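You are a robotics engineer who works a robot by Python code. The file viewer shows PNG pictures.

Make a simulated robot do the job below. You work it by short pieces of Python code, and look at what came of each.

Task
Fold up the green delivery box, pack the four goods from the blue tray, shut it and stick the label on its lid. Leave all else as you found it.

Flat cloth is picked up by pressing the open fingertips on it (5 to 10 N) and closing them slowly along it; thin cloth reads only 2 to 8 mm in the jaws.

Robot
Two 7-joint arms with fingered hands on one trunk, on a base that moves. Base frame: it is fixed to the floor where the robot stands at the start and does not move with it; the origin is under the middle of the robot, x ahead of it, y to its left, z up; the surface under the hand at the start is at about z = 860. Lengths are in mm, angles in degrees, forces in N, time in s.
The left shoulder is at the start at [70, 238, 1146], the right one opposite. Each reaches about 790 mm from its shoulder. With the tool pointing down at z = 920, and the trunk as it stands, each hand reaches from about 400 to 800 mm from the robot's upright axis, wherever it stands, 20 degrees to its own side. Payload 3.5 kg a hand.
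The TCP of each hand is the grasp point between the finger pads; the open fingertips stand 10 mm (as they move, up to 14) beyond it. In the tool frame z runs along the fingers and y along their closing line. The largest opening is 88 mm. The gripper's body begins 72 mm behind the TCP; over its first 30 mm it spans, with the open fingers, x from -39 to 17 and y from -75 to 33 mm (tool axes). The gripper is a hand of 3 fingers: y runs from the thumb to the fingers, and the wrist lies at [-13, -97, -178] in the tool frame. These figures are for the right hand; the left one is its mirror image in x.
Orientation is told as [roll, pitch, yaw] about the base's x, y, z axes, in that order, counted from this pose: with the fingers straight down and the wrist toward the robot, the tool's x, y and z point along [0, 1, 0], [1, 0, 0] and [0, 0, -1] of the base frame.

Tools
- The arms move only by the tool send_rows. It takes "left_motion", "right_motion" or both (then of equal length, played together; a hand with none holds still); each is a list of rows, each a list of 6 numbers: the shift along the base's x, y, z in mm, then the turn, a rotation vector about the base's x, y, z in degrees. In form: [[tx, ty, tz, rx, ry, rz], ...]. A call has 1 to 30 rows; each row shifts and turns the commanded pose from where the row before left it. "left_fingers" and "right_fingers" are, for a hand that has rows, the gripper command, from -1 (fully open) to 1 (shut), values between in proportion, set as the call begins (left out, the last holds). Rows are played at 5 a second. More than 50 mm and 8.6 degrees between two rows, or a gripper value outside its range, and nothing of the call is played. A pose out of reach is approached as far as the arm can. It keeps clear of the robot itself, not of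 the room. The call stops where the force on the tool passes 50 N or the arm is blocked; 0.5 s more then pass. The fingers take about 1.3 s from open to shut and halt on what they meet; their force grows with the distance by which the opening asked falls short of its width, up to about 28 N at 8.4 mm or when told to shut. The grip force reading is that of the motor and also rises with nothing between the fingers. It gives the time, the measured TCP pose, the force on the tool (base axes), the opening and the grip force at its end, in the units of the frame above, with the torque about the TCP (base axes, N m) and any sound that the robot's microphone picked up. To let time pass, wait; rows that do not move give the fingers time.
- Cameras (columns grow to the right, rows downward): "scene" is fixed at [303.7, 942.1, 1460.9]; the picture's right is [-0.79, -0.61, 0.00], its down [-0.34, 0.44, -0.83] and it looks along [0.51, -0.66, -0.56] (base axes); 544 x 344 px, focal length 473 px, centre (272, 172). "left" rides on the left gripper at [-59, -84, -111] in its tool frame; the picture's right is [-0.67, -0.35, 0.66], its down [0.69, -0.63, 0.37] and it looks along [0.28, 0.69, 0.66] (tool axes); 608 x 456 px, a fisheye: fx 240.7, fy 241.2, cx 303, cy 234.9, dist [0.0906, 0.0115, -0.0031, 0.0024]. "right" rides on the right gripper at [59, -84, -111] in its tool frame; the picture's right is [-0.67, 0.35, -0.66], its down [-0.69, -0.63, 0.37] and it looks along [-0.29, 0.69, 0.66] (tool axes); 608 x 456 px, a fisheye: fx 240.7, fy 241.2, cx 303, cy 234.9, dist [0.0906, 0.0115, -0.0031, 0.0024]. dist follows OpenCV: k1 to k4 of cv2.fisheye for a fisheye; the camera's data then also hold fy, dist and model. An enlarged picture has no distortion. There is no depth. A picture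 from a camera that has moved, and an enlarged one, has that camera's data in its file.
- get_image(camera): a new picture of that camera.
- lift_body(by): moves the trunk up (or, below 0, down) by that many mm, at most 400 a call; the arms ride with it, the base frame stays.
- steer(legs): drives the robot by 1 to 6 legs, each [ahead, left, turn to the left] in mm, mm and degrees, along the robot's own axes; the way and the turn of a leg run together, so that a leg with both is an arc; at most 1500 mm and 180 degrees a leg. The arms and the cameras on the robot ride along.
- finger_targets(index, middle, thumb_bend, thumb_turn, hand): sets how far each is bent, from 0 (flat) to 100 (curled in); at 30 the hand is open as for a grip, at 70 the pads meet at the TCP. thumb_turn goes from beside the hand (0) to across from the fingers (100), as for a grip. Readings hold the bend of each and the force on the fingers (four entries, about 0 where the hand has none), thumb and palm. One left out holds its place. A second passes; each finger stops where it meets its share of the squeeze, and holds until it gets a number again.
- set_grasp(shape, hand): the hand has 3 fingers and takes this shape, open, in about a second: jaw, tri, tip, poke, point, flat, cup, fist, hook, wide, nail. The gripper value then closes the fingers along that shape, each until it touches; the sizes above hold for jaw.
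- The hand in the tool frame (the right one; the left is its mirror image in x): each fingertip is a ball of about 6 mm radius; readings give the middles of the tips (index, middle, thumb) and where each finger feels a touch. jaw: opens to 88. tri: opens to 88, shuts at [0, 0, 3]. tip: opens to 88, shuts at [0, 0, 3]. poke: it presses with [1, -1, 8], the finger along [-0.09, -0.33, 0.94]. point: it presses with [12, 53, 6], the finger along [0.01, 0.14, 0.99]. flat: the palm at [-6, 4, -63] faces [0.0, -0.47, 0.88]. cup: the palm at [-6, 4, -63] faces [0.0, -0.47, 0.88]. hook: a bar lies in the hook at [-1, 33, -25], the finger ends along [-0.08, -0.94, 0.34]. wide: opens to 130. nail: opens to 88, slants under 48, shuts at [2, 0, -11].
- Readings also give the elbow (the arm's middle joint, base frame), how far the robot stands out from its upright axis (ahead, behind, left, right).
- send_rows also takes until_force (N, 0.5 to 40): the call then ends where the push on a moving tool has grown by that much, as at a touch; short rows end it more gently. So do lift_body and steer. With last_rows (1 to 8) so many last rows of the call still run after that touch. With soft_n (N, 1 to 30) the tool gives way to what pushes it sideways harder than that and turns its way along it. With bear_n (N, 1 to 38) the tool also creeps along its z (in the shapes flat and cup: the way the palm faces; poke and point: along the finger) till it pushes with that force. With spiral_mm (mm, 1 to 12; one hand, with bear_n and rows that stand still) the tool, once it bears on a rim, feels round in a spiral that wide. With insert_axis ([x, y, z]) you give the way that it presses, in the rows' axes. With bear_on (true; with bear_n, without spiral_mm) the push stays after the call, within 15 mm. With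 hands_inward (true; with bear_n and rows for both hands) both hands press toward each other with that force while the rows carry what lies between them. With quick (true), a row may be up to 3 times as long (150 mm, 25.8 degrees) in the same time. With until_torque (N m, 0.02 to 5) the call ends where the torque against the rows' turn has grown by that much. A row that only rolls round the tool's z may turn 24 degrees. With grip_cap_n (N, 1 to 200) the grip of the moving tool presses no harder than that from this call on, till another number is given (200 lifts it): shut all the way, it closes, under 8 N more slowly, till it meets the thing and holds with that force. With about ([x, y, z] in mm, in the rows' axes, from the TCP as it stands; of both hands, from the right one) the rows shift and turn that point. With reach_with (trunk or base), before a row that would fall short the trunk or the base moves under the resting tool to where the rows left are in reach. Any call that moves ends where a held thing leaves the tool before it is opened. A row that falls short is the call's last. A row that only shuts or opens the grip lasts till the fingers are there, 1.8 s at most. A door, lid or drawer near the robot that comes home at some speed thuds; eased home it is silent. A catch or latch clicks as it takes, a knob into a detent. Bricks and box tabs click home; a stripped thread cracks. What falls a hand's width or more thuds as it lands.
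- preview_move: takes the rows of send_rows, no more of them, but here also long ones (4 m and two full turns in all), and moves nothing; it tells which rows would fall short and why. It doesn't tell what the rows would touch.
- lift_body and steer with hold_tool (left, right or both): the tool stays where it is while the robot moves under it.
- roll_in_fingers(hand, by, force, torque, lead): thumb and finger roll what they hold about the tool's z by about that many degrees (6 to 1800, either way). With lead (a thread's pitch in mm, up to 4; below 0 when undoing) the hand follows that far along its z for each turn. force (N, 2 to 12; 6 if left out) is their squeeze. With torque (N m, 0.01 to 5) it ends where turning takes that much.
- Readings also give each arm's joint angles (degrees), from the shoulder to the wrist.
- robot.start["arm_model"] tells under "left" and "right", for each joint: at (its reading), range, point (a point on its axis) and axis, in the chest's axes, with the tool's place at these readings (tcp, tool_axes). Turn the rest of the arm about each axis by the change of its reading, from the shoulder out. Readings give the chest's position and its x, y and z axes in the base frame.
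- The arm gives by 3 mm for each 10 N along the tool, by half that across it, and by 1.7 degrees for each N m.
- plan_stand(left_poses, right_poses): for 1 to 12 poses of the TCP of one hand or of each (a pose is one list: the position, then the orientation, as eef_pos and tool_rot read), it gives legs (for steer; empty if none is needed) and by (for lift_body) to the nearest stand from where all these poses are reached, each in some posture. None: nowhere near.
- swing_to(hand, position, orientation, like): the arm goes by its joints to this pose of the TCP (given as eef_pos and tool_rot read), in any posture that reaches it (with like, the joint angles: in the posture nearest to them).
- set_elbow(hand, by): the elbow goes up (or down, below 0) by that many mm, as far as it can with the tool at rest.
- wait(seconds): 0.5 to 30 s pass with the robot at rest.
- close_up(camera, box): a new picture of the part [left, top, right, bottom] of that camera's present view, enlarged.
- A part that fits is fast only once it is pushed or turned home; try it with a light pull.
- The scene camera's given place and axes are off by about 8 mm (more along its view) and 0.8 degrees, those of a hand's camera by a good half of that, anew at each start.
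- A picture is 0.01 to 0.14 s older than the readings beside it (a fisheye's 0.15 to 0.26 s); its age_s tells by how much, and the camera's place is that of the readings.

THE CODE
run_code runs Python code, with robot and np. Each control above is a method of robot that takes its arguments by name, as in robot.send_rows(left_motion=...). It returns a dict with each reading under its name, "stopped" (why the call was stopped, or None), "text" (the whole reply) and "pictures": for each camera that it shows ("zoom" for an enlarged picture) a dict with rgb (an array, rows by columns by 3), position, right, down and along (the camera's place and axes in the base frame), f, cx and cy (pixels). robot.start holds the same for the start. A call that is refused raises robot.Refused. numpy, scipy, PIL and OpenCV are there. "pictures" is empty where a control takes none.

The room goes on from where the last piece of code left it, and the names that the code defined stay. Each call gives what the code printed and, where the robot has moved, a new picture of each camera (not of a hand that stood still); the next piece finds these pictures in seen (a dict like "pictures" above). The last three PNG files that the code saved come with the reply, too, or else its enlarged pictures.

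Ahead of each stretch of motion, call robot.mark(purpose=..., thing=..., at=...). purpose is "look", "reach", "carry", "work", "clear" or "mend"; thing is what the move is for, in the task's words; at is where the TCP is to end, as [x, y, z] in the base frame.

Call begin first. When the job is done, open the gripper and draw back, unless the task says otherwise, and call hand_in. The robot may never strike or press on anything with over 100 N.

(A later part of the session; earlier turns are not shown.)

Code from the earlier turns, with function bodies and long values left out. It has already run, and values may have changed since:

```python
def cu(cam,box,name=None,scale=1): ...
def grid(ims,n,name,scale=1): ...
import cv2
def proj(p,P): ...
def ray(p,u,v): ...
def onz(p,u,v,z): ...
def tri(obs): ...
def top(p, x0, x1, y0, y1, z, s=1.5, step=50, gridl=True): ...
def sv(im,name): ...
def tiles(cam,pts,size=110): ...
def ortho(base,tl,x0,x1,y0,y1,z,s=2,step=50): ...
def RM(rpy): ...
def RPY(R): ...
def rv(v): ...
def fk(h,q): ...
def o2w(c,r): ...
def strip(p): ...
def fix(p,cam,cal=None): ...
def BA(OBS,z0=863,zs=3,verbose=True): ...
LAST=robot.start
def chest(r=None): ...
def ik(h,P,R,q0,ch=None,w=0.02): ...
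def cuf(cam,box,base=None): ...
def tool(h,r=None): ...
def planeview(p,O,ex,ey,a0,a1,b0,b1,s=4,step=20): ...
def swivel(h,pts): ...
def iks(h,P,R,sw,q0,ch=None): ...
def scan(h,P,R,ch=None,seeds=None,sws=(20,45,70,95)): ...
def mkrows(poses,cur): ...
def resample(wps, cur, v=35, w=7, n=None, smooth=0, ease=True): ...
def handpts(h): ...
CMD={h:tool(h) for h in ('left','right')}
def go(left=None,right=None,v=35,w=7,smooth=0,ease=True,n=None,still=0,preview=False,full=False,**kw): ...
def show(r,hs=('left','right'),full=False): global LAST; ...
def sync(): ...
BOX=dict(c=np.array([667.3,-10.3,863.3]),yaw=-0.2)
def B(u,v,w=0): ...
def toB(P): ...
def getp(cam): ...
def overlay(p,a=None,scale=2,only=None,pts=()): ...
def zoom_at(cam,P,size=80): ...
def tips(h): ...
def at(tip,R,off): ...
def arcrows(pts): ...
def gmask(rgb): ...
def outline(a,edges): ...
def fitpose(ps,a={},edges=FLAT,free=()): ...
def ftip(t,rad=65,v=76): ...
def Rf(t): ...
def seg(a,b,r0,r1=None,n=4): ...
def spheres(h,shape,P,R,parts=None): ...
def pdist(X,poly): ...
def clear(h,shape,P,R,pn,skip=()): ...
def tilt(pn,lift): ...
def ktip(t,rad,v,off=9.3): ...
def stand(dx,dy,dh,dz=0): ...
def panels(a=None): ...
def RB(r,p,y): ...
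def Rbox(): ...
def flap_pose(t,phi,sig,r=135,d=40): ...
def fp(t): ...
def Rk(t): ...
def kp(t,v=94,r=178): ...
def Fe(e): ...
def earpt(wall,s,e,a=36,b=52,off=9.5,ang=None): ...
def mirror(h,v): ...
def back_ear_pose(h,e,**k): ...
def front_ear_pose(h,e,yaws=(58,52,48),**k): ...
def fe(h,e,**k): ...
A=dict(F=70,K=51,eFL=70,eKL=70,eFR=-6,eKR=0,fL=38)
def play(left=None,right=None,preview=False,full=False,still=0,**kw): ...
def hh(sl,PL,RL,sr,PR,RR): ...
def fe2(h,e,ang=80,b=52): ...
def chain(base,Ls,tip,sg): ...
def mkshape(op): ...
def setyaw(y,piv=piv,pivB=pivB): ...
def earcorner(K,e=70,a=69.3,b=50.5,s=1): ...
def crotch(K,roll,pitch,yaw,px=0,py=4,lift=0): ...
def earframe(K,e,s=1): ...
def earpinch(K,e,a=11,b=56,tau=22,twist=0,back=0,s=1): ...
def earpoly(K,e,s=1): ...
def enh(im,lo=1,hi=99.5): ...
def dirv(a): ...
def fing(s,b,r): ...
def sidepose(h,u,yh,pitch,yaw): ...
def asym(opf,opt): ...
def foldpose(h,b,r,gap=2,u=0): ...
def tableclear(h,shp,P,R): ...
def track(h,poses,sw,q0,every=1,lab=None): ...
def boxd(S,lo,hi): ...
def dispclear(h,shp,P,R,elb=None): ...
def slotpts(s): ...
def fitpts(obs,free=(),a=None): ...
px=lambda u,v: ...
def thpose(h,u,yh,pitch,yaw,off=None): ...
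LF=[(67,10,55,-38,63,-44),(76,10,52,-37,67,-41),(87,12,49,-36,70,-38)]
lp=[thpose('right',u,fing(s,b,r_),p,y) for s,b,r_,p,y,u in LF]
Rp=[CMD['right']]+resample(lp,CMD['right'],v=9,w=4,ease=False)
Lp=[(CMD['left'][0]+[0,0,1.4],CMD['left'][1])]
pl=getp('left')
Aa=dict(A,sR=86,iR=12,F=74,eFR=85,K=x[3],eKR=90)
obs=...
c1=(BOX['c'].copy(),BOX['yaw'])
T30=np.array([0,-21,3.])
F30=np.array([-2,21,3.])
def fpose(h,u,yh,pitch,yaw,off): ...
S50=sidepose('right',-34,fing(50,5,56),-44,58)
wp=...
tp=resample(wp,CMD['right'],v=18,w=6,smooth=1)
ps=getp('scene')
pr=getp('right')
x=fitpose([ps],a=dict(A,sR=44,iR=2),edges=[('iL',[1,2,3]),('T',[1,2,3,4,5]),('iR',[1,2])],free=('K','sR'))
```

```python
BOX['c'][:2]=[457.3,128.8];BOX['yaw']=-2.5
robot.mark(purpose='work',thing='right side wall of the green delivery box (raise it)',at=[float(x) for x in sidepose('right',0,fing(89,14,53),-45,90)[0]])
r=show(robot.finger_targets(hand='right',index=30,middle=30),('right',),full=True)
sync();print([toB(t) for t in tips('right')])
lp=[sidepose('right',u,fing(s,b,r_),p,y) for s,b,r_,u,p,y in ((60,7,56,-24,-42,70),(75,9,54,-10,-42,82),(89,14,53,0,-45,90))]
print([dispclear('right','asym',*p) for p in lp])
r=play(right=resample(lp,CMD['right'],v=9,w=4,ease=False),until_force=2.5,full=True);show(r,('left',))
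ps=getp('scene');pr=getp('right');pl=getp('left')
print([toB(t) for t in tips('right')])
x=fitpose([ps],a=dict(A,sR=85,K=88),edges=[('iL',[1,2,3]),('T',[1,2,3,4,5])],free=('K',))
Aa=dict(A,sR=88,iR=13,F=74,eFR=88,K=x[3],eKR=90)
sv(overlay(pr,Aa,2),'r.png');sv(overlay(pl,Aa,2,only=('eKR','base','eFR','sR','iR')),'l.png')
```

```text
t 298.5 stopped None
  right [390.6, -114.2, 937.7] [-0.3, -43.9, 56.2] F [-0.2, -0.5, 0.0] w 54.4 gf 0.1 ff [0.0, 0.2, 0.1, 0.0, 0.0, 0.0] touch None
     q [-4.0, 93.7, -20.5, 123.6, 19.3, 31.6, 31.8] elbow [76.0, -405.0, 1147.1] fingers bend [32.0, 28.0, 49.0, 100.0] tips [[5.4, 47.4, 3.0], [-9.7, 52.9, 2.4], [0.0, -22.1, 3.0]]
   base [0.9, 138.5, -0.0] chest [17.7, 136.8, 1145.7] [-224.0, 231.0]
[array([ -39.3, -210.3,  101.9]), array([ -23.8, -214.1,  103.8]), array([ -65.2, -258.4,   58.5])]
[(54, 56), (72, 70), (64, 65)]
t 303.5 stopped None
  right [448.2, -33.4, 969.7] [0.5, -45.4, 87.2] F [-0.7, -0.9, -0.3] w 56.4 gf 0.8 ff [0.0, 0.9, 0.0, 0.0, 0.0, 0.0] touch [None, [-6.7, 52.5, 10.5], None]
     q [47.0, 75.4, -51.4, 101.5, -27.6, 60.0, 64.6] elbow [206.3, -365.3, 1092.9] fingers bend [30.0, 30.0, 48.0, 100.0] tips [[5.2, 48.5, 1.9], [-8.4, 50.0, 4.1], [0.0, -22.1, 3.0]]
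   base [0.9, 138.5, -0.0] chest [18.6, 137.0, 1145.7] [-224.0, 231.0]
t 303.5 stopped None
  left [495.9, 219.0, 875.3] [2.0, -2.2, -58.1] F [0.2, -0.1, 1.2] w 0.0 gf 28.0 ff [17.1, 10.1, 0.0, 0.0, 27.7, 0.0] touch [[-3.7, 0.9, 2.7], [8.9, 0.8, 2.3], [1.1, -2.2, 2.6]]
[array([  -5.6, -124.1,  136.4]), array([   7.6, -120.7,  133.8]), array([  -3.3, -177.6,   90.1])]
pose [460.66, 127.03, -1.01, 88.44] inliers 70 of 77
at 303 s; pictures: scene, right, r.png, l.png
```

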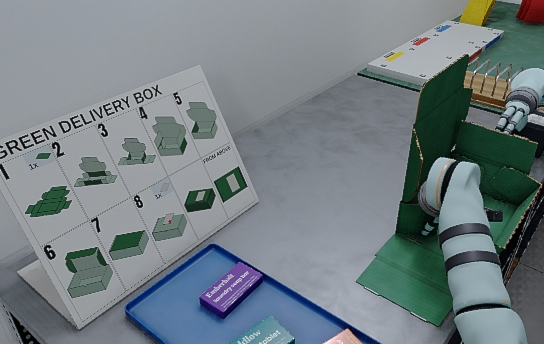

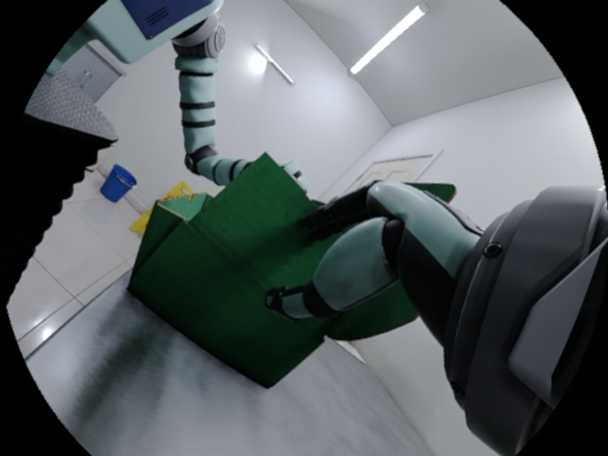

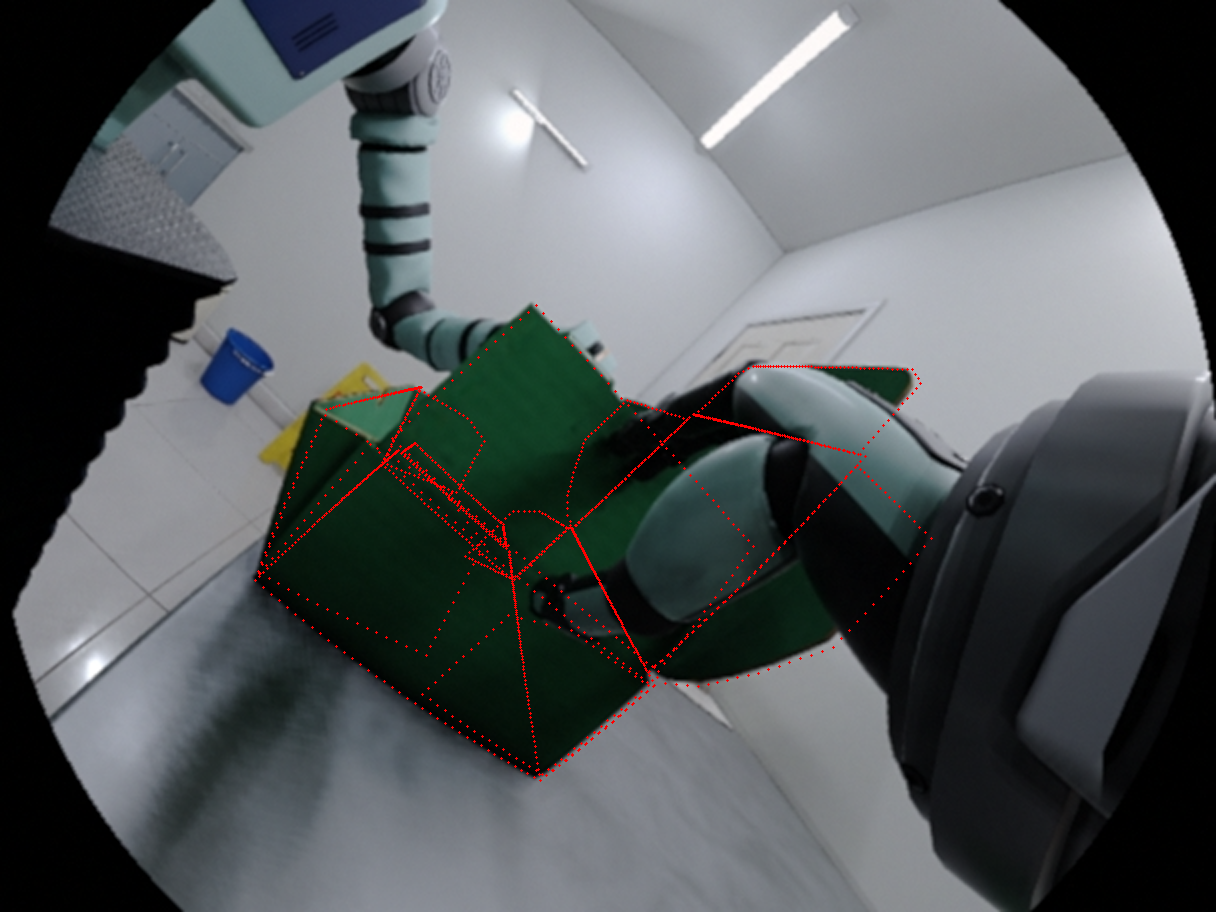

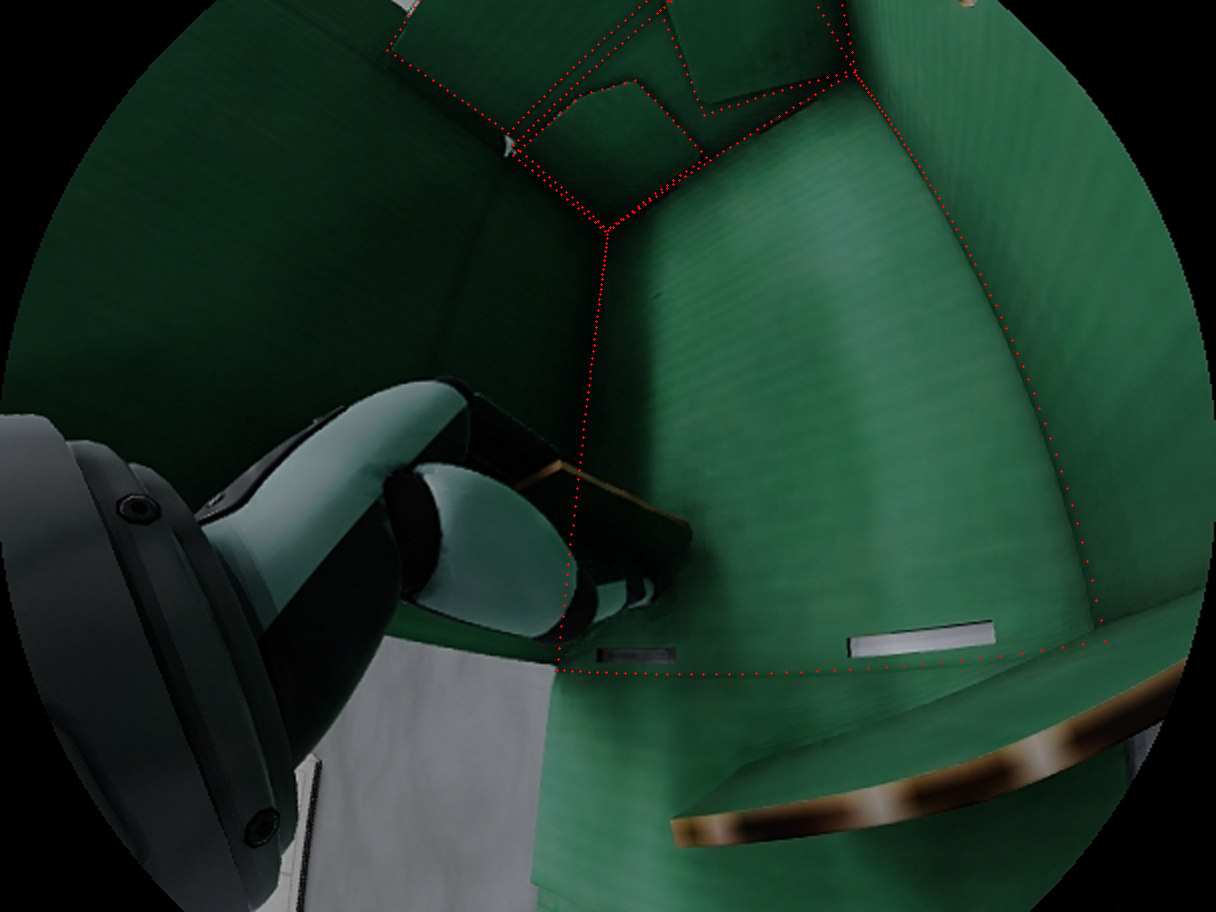

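```python
obs=[(pl,lambda a:B(-59,116.5),px(994,632)),(pl,lambda a:B(-25.5,116.5),px(848,648)),(pl,lambda a:B(25.5,116.5),px(676,655)),(pl,lambda a:B(59,116.5),px(598,656))]
c1=(BOX['c'].copy(),BOX['yaw']);_=fitpts(obs)
BOX['c']=(BOX['c']+c1[0])/2;BOX['yaw']=(BOX['yaw']+c1[1])/2;print(BOX)
robot.mark(purpose='work',thing='green delivery box (hold it down)',at=[float(x) for x in tool('left')[0]+[0,0,-2]])
r=show(robot.send_rows(left_motion=[[-.3,0,-1.5,0,0,0]]+[[0.]*6]*2,bear_n=18,bear_on=True,insert_axis=[0,0,-1]))
CMD['right']=tool('right')
def foldpose(h,b,r,gap=2,u=0,D=71.5):
    f=fing(90,b,r);d=130.3+gap-f[0];p=-np.degrees(np.arccos(min(d/D,.985)));return sidepose(h,u,f,max(p,-48),90)
lp=[sidepose('right',0,fing(90,30,53),-46,90)]+[foldpose('right',b,r_) for b,r_ in ((45,52),(60,52),(75,52))]
print([dispclear('right','asym',*p) for p in lp])
robot.mark(purpose='work',thing='right inner wall of the green delivery box (fold it over the ears)',at=[float(x) for x in lp[-1][0]])
r=play(right=resample(lp,CMD['right'],v=7,w=4,ease=False),full=True);show(r,('left',))
ps=getp('scene');pr=getp('right');pl=getp('left')
print([toB(t) for t in tips('right')])
Aa=dict(A,sR=90,iR=75,F=76,eFR=90,K=91.8,eKR=90)
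sv(overlay(pr,Aa,2,only=('sR','iR','base','F')),'r.png');sv(overlay(pl,Aa,2,only=('eKR','base','eFR','sR','iR')),'l.png')
sv(cv2.resize(enh(zoom_at('scene',B(0,-90,70),130)['rgb']),None,fx=2,fy=2,interpolation=cv2.INTER_CUBIC),'a.png')
```

```text
pose [460.92, 127.93, -1.27] res [0.4, 0.0, -0.3, -0.2, 0.2, 0.3, -0.7, -0.2]
{'c': array([460.8, 127.5, 863.3]), 'yaw': np.float64(-1.1408597626390642)}
t 304.6 stopped None
  left [495.1, 219.1, 872.7] [2.2, -2.5, -58.2] F [-2.0, 2.0, 18.2] w 0.0 gf 27.5 ff [16.5, 12.2, 0.0, 0.1, 35.3, 0.1] touch [[-3.4, 1.3, 2.1], [11.3, 0.7, 2.7], [1.0, -2.9, 2.7]]
  right [446.5, -31.7, 969.8] [0.4, -45.4, 87.2] F [0.2, -1.5, 0.7] w 56.0 gf 0.5 ff [0.0, 0.9, 0.0, 0.0, 0.0, 0.0] touch [None, [-4.6, 52.3, 9.6], None]
[(58, 64), (47, 56), (70, 80), (105, 116)]
t 307.1 stopped None
  right [452.7, 10.1, 948.8] [-0.4, -30.5, 89.3] F [-1.4, -1.3, 2.9] w 56.4 gf 1.7 ff [0.5, 2.7, 0.0, 0.1, 0.0, 0.0] touch [[3.9, 49.0, 7.3], [-8.1, 56.7, 8.3], None]
     q [62.3, 72.5, -64.6, 104.7, -41.2, 48.9, 83.7] elbow [247.3, -344.9, 1119.9] fingers bend [30.0, 27.0, 54.0, 100.0] tips [[4.0, 48.9, 1.9], [-8.2, 53.7, 1.5], [0.0, -22.1, 3.0]]
   base [0.9, 138.5, -0.0] chest [17.9, 136.0, 1145.6] [-224.0, 231.0]
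t 307.1 stopped None
  left [495.0, 218.9, 872.7] [2.2, -2.5, -58.2] F [-0.9, 1.6, 16.2] w 0.0 gf 28.5 ff [17.2, 12.6, 0.0, 0.0, 34.4, 0.1] touch [[-5.0, 1.0, 1.6], [11.9, 1.1, 3.5], [1.2, -3.3, 2.9]]
[array([ -8.6, -72.4, 104.6]), array([  3.7, -67.8, 105.3]), array([  -6.8, -136.4,   73.6])]
at 308 s; pictures: scene, right, left, r.png, l.png, a.png
```

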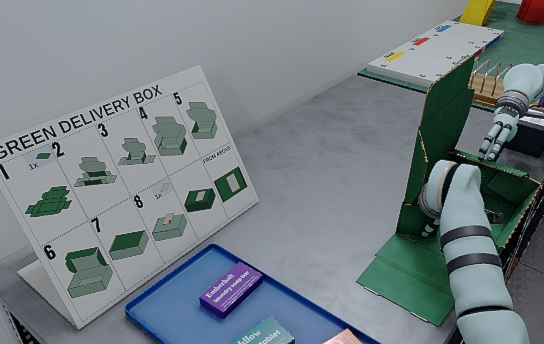

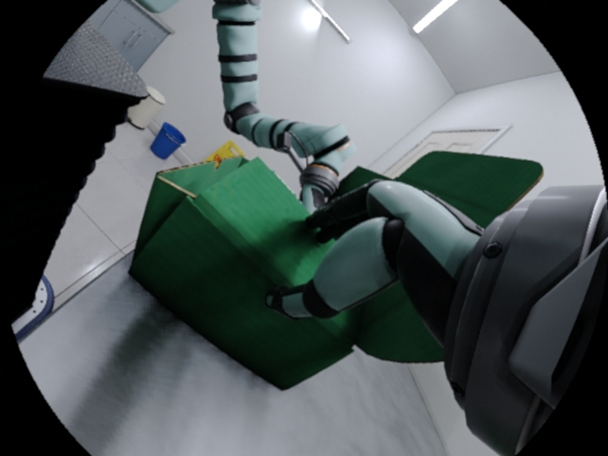

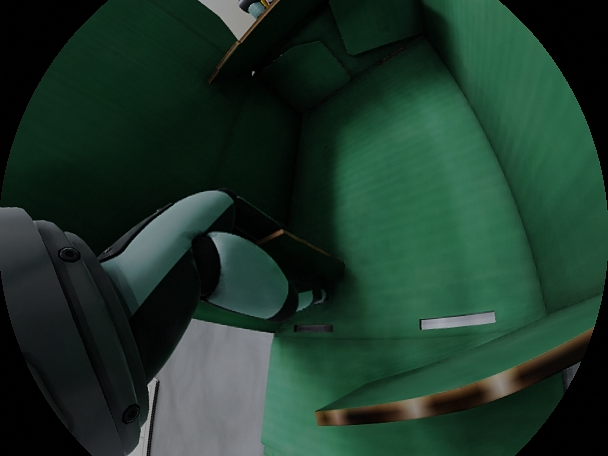

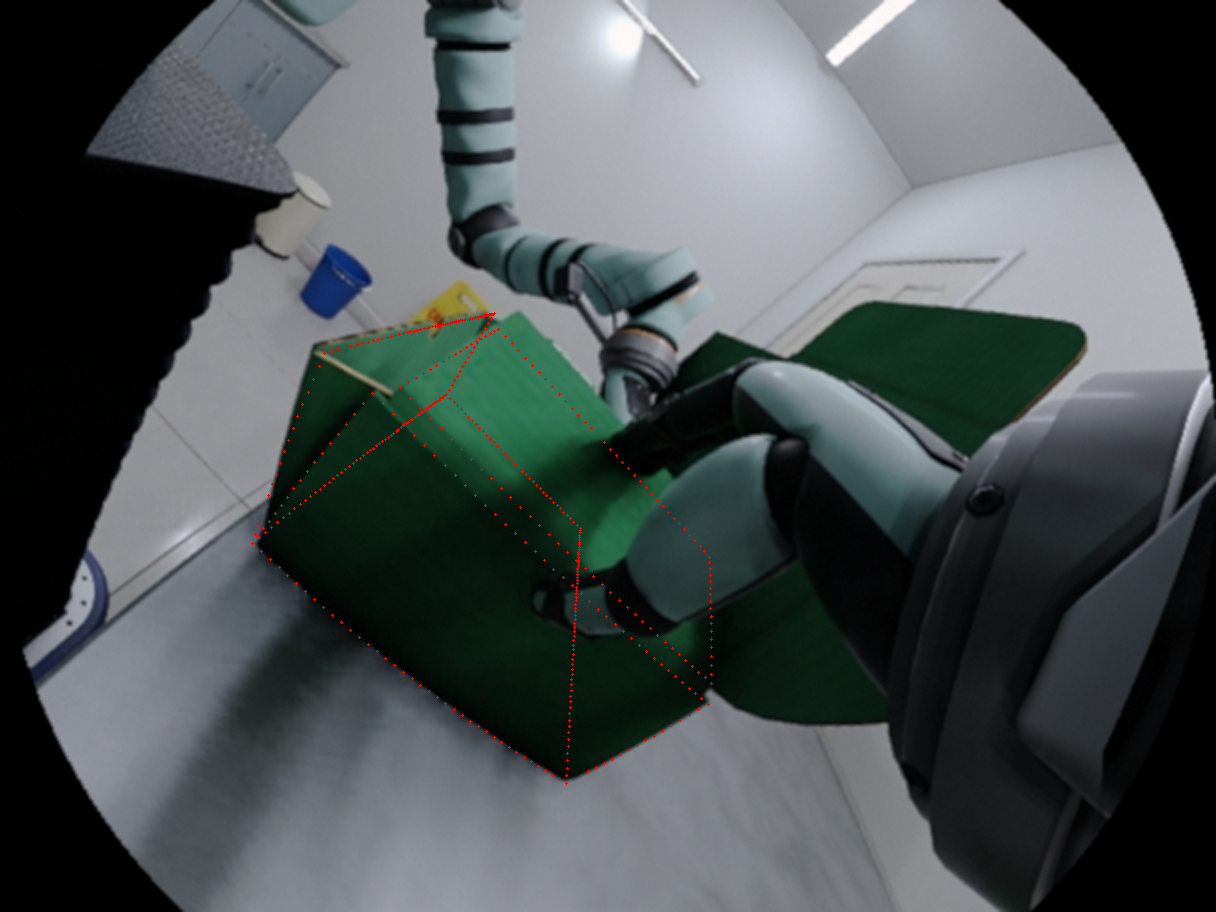

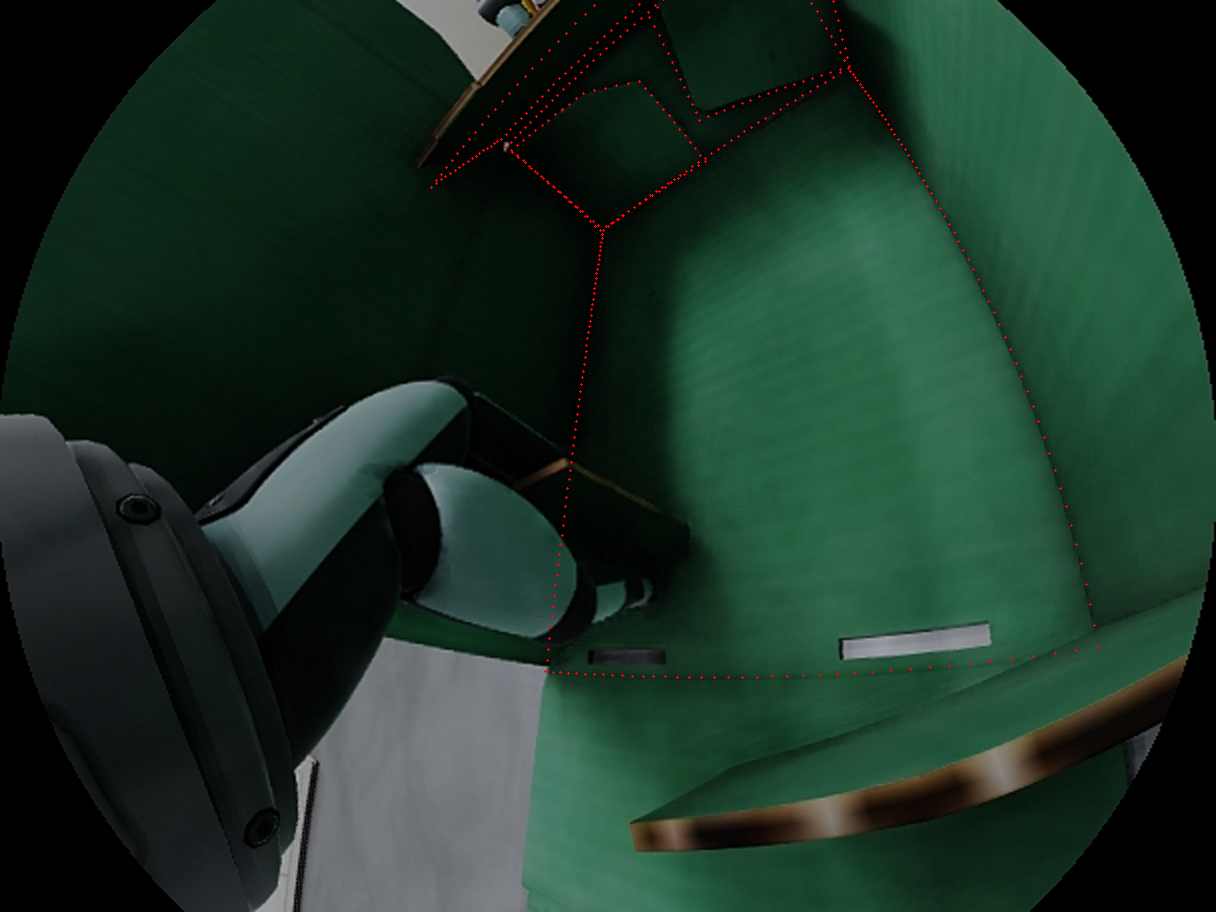

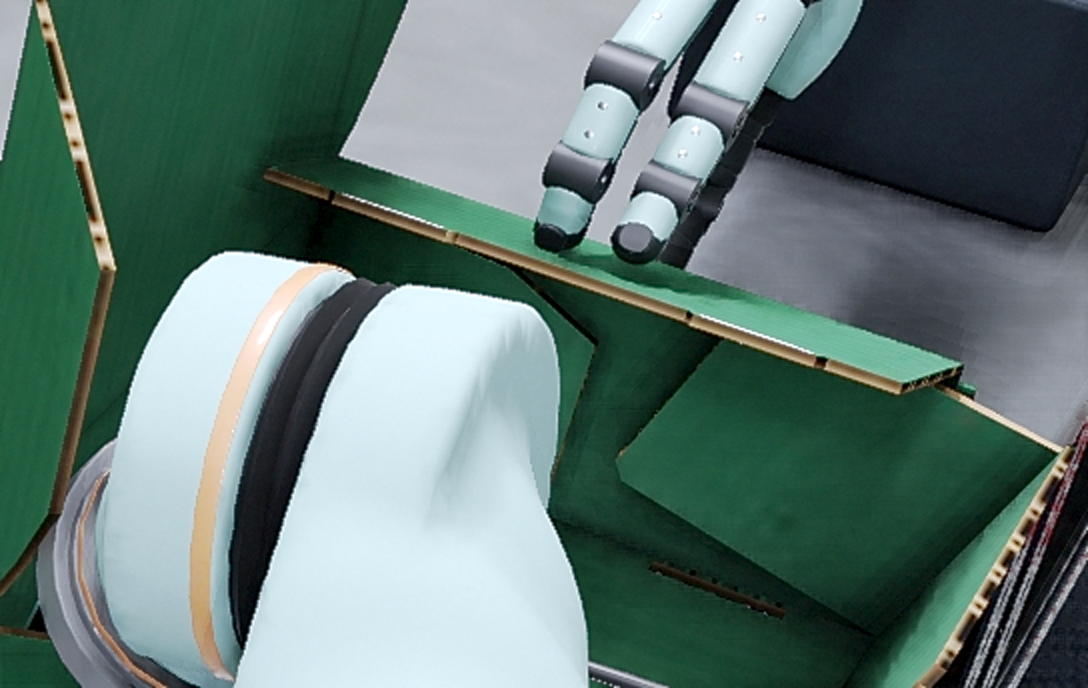

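```python
CMD['right']=tool('right');CMD['right']=(CMD['right'][0]+[0,0,-0.8],CMD['right'][1])
def foldpose(h,b,r,gap=1.5,u=0,yf=51,D=73):
    f=fing(90,b,r);d=130.3+gap-f[0];p=-np.degrees(np.arccos(min(d/D,.985)));sg=1 if h=='left' else -1
    return at(B(u,sg*f[0],f[1]),RB(0,max(p,-48),-sg*90),mirror(h,[-2,yf,2]))
lp=[foldpose('right',b,r_) for b,r_ in ((90,53),(105,57),(114,60),(122,62))]
for P,R in lp: print(toB(P+R@[-2,51,2]),toB(P+R@[0,-22,3]),RPY(R))
robot.mark(purpose='work',thing='right inner wall of the green delivery box (fold it over the ears)',at=[float(x) for x in lp[-1][0]])
r=play(right=resample(lp,CMD['right'],v=5,w=3,ease=False),until_force=6,full=True);show(r,('left',))
ps=getp('scene');pr=getp('right');pl=getp('left')
print([toB(t) for t in tips('right')])
Aa=dict(A,sR=90,iR=120,F=78,eFR=90,K=91.8,eKR=90)
sv(overlay(pr,Aa,2,only=('sR','iR','base','F')),'r.png');sv(overlay(dict(pl,rgb=enh(pl['rgb'])),Aa,2,only=('eKR','base','eFR','sR','iR')),'l.png')
sv(cv2.resize(enh(zoom_at('scene',B(0,-90,70),130)['rgb']),None,fx=2,fy=2,interpolation=cv2.INTER_CUBIC),'a.png')
```

```text
[ -0.  -65.1  87.4] [  -4.7 -134.2   64.2] [ -0.  -24.   88.9]
[ -0.  -60.5  71.7] [  -4.7 -132.9   62.9] [  0.  -12.5  88.9]
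[ -0.  -59.3  61.3] [  -4.7 -132.    55.6] [ 0.  -9.9 88.9]
[ -0.  -60.4  51.9] [  -4.7 -132.8   43.6] [  0.  -12.1  88.9]
t 308.7 stopped stopped in row 3 (right hand): the force on the tool changed by as much as was asked; the commanded pose now lies on the row's line, as far along as the tool got
  right [456.4, 11.5, 945.4] [0.0, -27.1, 88.8] F [0.2, 1.3, 5.1] w 53.2 gf 1.8 ff [1.4, 2.9, 0.0, 0.0, 0.1, 0.1] touch [[3.8, 45.8, 7.4], [-8.9, 53.9, 8.3], None]
     q [65.5, 72.2, -67.6, 104.9, -44.4, 47.6, 88.1] elbow [255.0, -339.9, 1126.1] fingers bend [33.0, 29.0, 58.0, 100.0] tips [[4.1, 46.7, 2.9], [-10.7, 50.6, 3.3], [0.0, -22.1, 3.0]]
   base [0.9, 138.5, -0.0] chest [17.6, 136.4, 1145.7] [-224.0, 231.0]
t 308.7 stopped stopped in row 3 (right hand): the force on the tool changed by as much as was asked; the commanded pose now lies on the row's line, as far along as the tool got
  left [494.9, 219.0, 872.6] [2.3, -2.7, -58.1] F [1.6, 0.2, 18.3] w 0.0 gf 28.1 ff [18.1, 12.8, 0.1, 0.1, 37.0, 0.0] touch [[-5.7, 1.3, 1.7], [11.4, 1.7, 3.5], [1.2, -3.4, 2.8]]
[array([ -4.9, -71.5,  96.8]), array([  9.8, -67.5,  95.7]), array([  -3.3, -135.6,   71.4])]
at 309 s; pictures: scene, right, r.png, l.png, a.png
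```

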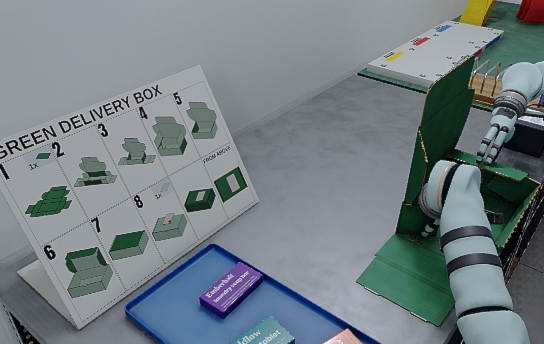

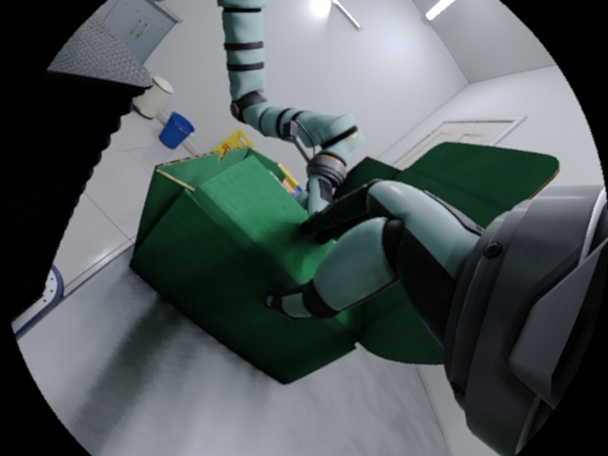

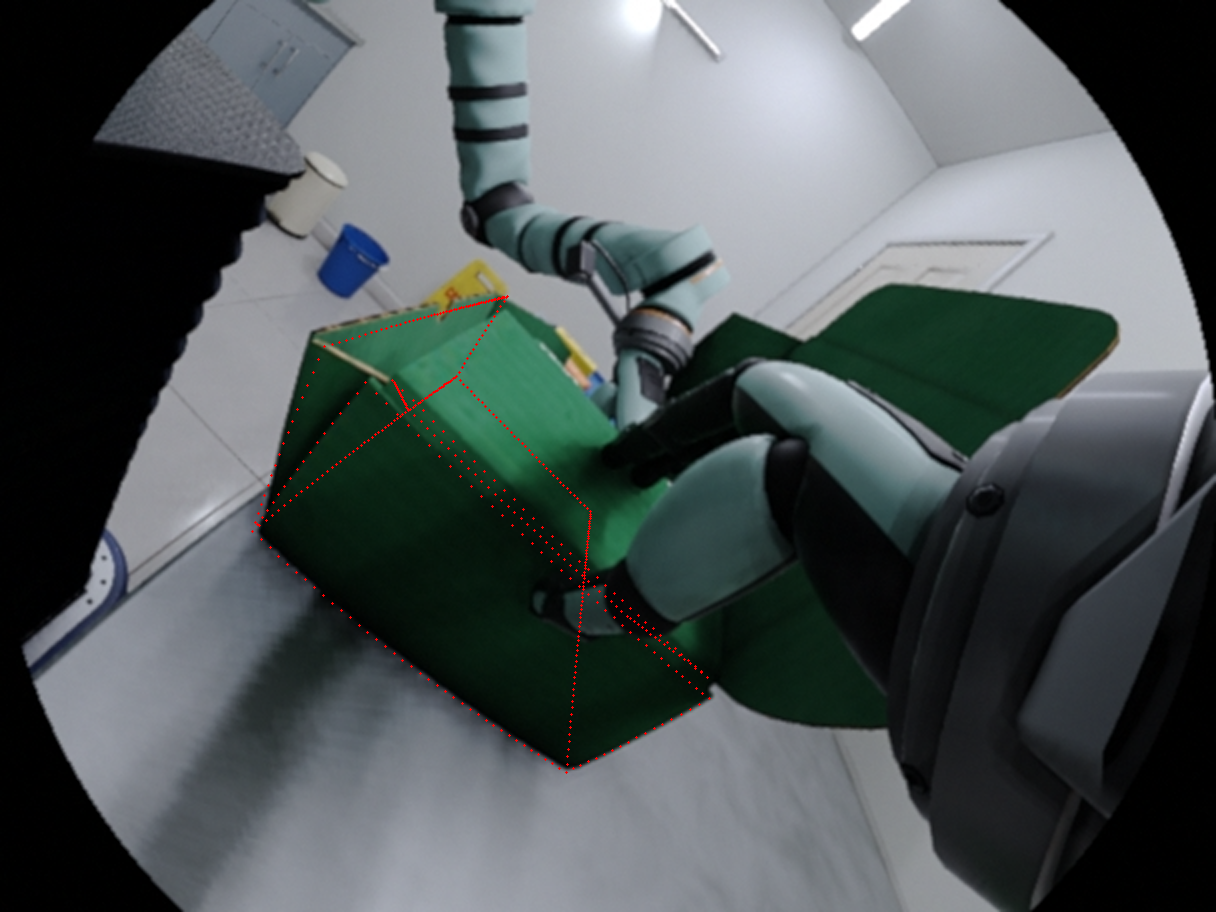

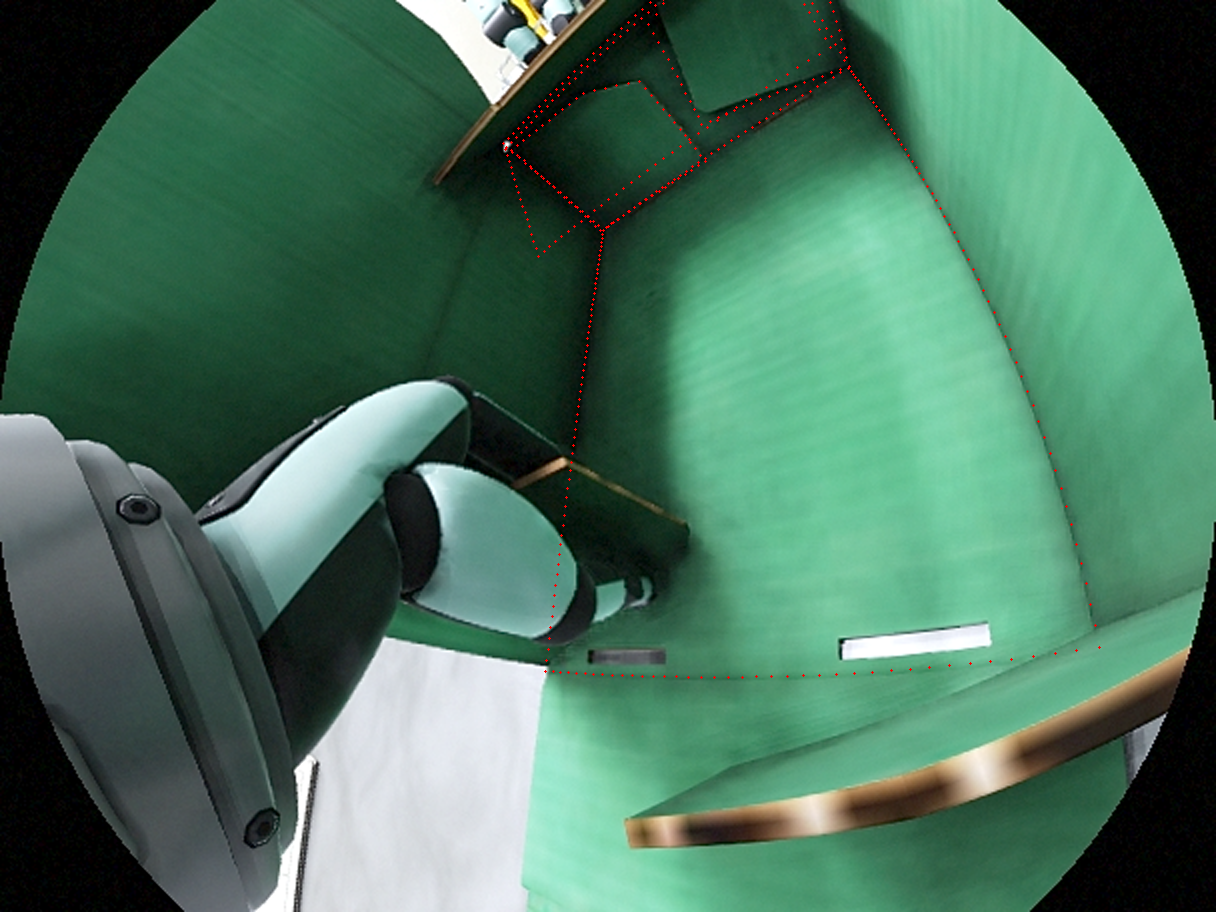

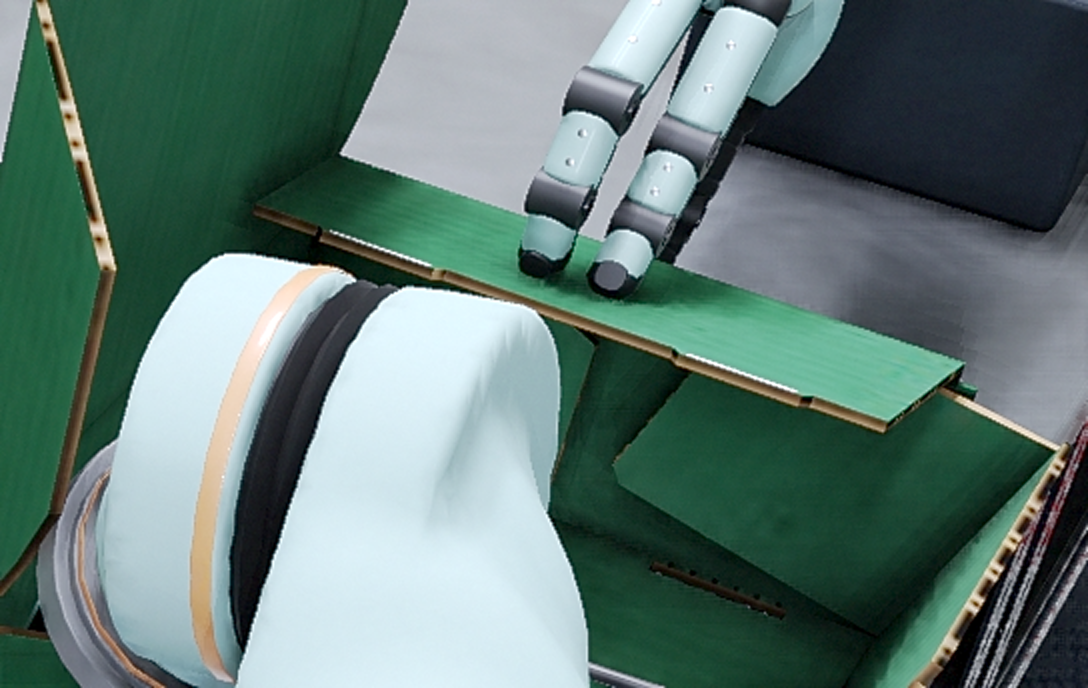

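```python
up=Rbox()@np.array([0.7,0,8.0])
robot.mark(purpose='work',thing='back wall of the green delivery box (ease it back to square)',at=[float(x) for x in tool('left')[0]+[0,0,3]])
r=show(robot.send_rows(left_motion=[[*map(float,up/3),0,0,0]]*3+[[0.]*6]*2),full=True)
print([toB(t) for t in tips('right')])
ps=getp('scene')
x=fitpose([ps],a=dict(A,sR=90,iR=80,K=88),edges=[('iL',[1,2,3]),('T',[1,2,3,4,5])],free=('K',))
sv(cv2.resize(enh(zoom_at('scene',B(0,-90,70),130)['rgb']),None,fx=2,fy=2,interpolation=cv2.INTER_CUBIC),'a.png')
sv(enh(zoom_at('right',B(-75,-118,78),70)['rgb']),'b.png')
sv(enh(zoom_at('left',B(70,-110,78),90)['rgb']),'c.png')
```

```text
t 310.6 stopped None
  left [495.8, 217.7, 873.3] [1.7, -2.4, -58.1] F [-0.5, -0.4, 1.3] w 0.0 gf 28.6 ff [16.1, 11.7, 0.1, 0.0, 27.9, 0.1] touch [[-5.1, 0.9, 2.6], [12.0, 0.8, 3.1], [1.2, -1.6, 1.6]]
     q [43.2, 35.3, -30.7, 108.1, 80.2, -87.7, 19.6] elbow [259.9, 510.7, 951.5] jaw bend [71.0, 70.0, 70.0, 100.0] tips [[-5.0, 3.7, 2.6], [11.8, 4.1, 2.5], [0.4, -5.3, 2.3]]
  right [457.0, 11.7, 944.2] [-0.2, -26.9, 88.8] F [0.0, 0.8, 2.7] w 54.4 gf 1.7 ff [1.7, 0.7, 0.0, 0.1, 0.0, 0.0] touch [[5.2, 45.5, 7.8], [-14.0, 52.5, 8.9], None]
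     q [65.7, 72.4, -67.7, 105.2, -44.5, 47.4, 88.3] elbow [256.4, -343.8, 1123.8] fingers bend [32.0, 29.0, 49.0, 100.0] tips [[4.6, 46.9, 2.7], [-17.3, 51.0, 3.2], [0.0, -22.1, 3.0]]
   base [0.9, 138.5, -0.0] chest [18.1, 139.0, 1145.7] [-224.0, 231.0]
[array([ -4.7, -71.2,  95.8]), array([ 17. , -66.8,  93.7]), array([  -2.7, -135.4,   70.2])]
pose [447.99, 127.26, -4.0, 94.43] inliers 40 of 77
at 311 s; pictures: scene, right, a.png, b.png, c.png
```

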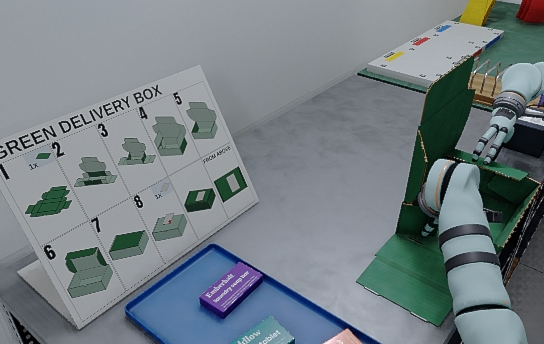

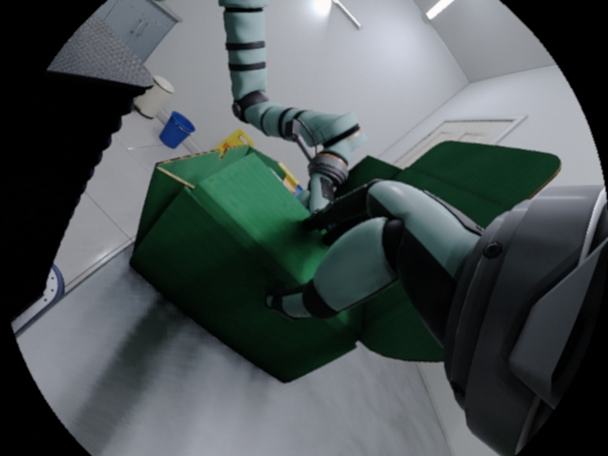

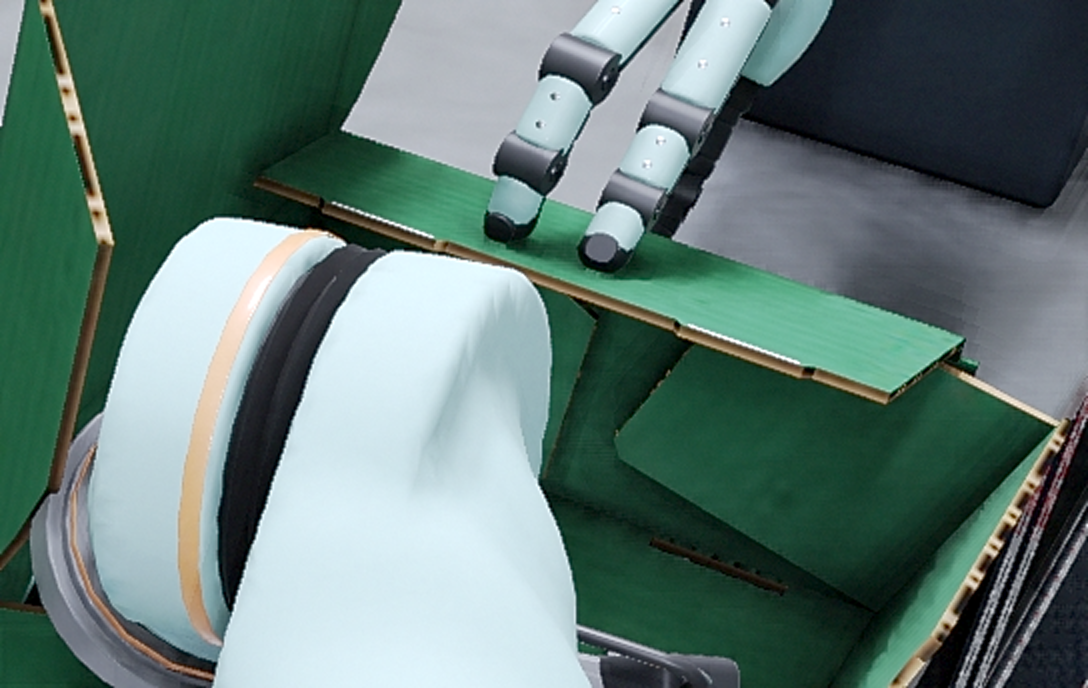

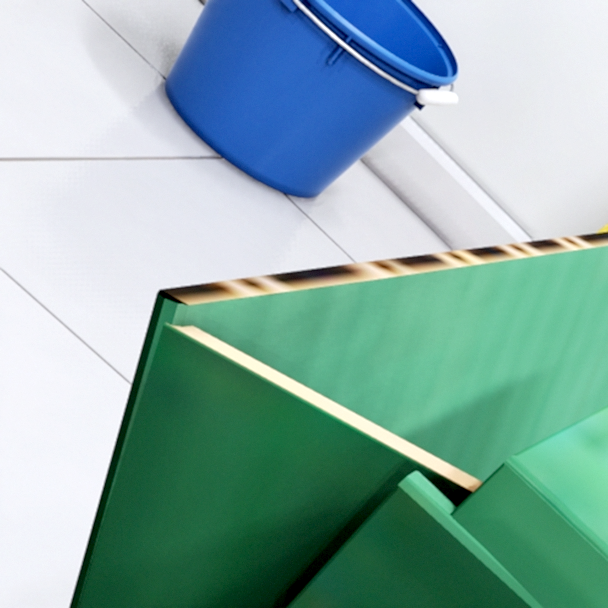

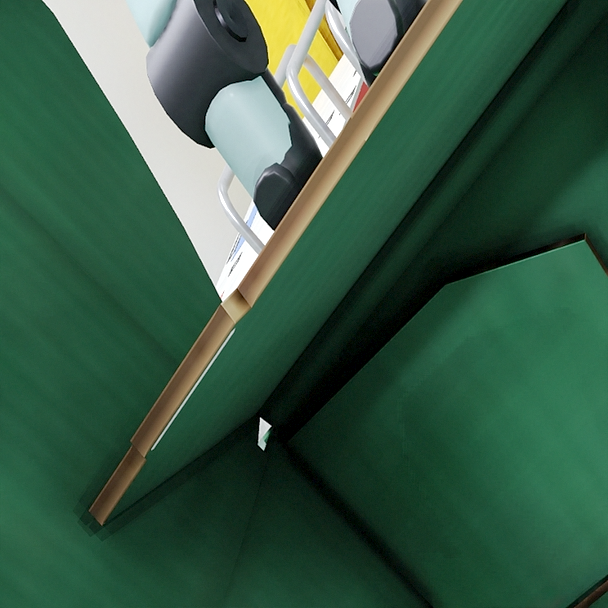

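```python
BOX['c'][:2]=[461.0,127.5];BOX['yaw']=-1.14
sync();CMD['right']=(CMD['right'][0]+[0,0,-0.8],CMD['right'][1])
lp=[foldpose('right',b,r_,yf=49.5,D=72,u=-2) for b,r_ in ((92,53),(105,57),(114,60),(122,61))]
Lp=[(CMD['left'][0]+[0,0,1.5],CMD['left'][1])]
robot.mark(purpose='work',thing='right inner wall of the green delivery box (fold it over the ears)',at=[float(x) for x in lp[-1][0]])
r=play(left=Lp,right=resample(lp,CMD['right'],v=5,w=3,ease=False),until_force=9,full=True)
ps=getp('scene');pr=getp('right');pl=getp('left')
print([toB(t) for t in tips('right')])
Aa=dict(A,sR=90,iR=120,F=78,eFR=90,K=90,eKR=90)
sv(enh(zoom_at('right',B(-75,-118,70),90)['rgb']),'b.png');sv(overlay(dict(pl,rgb=enh(pl['rgb'])),Aa,2,only=('eKR','base','eFR','sR','iR')),'l.png')
sv(cv2.resize(enh(zoom_at('scene',B(0,-90,70),130)['rgb']),None,fx=2,fy=2,interpolation=cv2.INTER_CUBIC),'a.png')
```

```text
t 311.9 stopped stopped in row 4 (right hand): the force on the tool changed by as much as was asked; the commanded pose now lies on the row's line, as far along as the tool got
  left [495.1, 219.5, 873.0] [1.7, -2.4, -58.1] F [-1.4, 0.4, 1.7] w 0.0 gf 28.2 ff [16.5, 10.2, 0.1, 0.0, 27.1, 0.0] touch [[-5.4, 1.0, 3.1], [12.2, 1.3, 2.9], [1.2, -2.1, 2.0]]
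     q [43.2, 35.5, -30.6, 108.1, 80.4, -87.8, 19.7] elbow [261.4, 512.3, 955.6] jaw bend [71.0, 70.0, 70.0, 100.0] tips [[-5.0, 3.7, 2.6], [11.8, 4.1, 2.5], [0.4, -5.3, 2.3]]
  right [453.7, 16.4, 941.7] [-0.4, -21.5, 88.9] F [-0.6, 1.2, 4.6] w 52.7 gf 2.2 ff [3.7, 0.7, 0.1, 0.0, 0.0, 0.0] touch [[4.5, 44.9, 7.2], [-16.3, 52.2, 8.5], None]
     q [71.3, 72.7, -72.6, 107.3, -50.3, 45.3, 96.4] elbow [262.3, -333.6, 1142.5] fingers bend [34.0, 29.0, 50.0, 100.0] tips [[3.6, 45.7, 3.0], [-17.9, 50.2, 3.2], [0.0, -22.1, 3.0]]
   base [0.8, 138.5, -0.0] chest [17.7, 139.5, 1145.8] [-224.0, 231.0]
[array([ -7.5, -66.4,  88.3]), array([ 13.9, -62. ,  86.3]), array([  -6.3, -131.7,   69.6])]
at 312 s; pictures: scene, right, b.png, l.png, a.png
```

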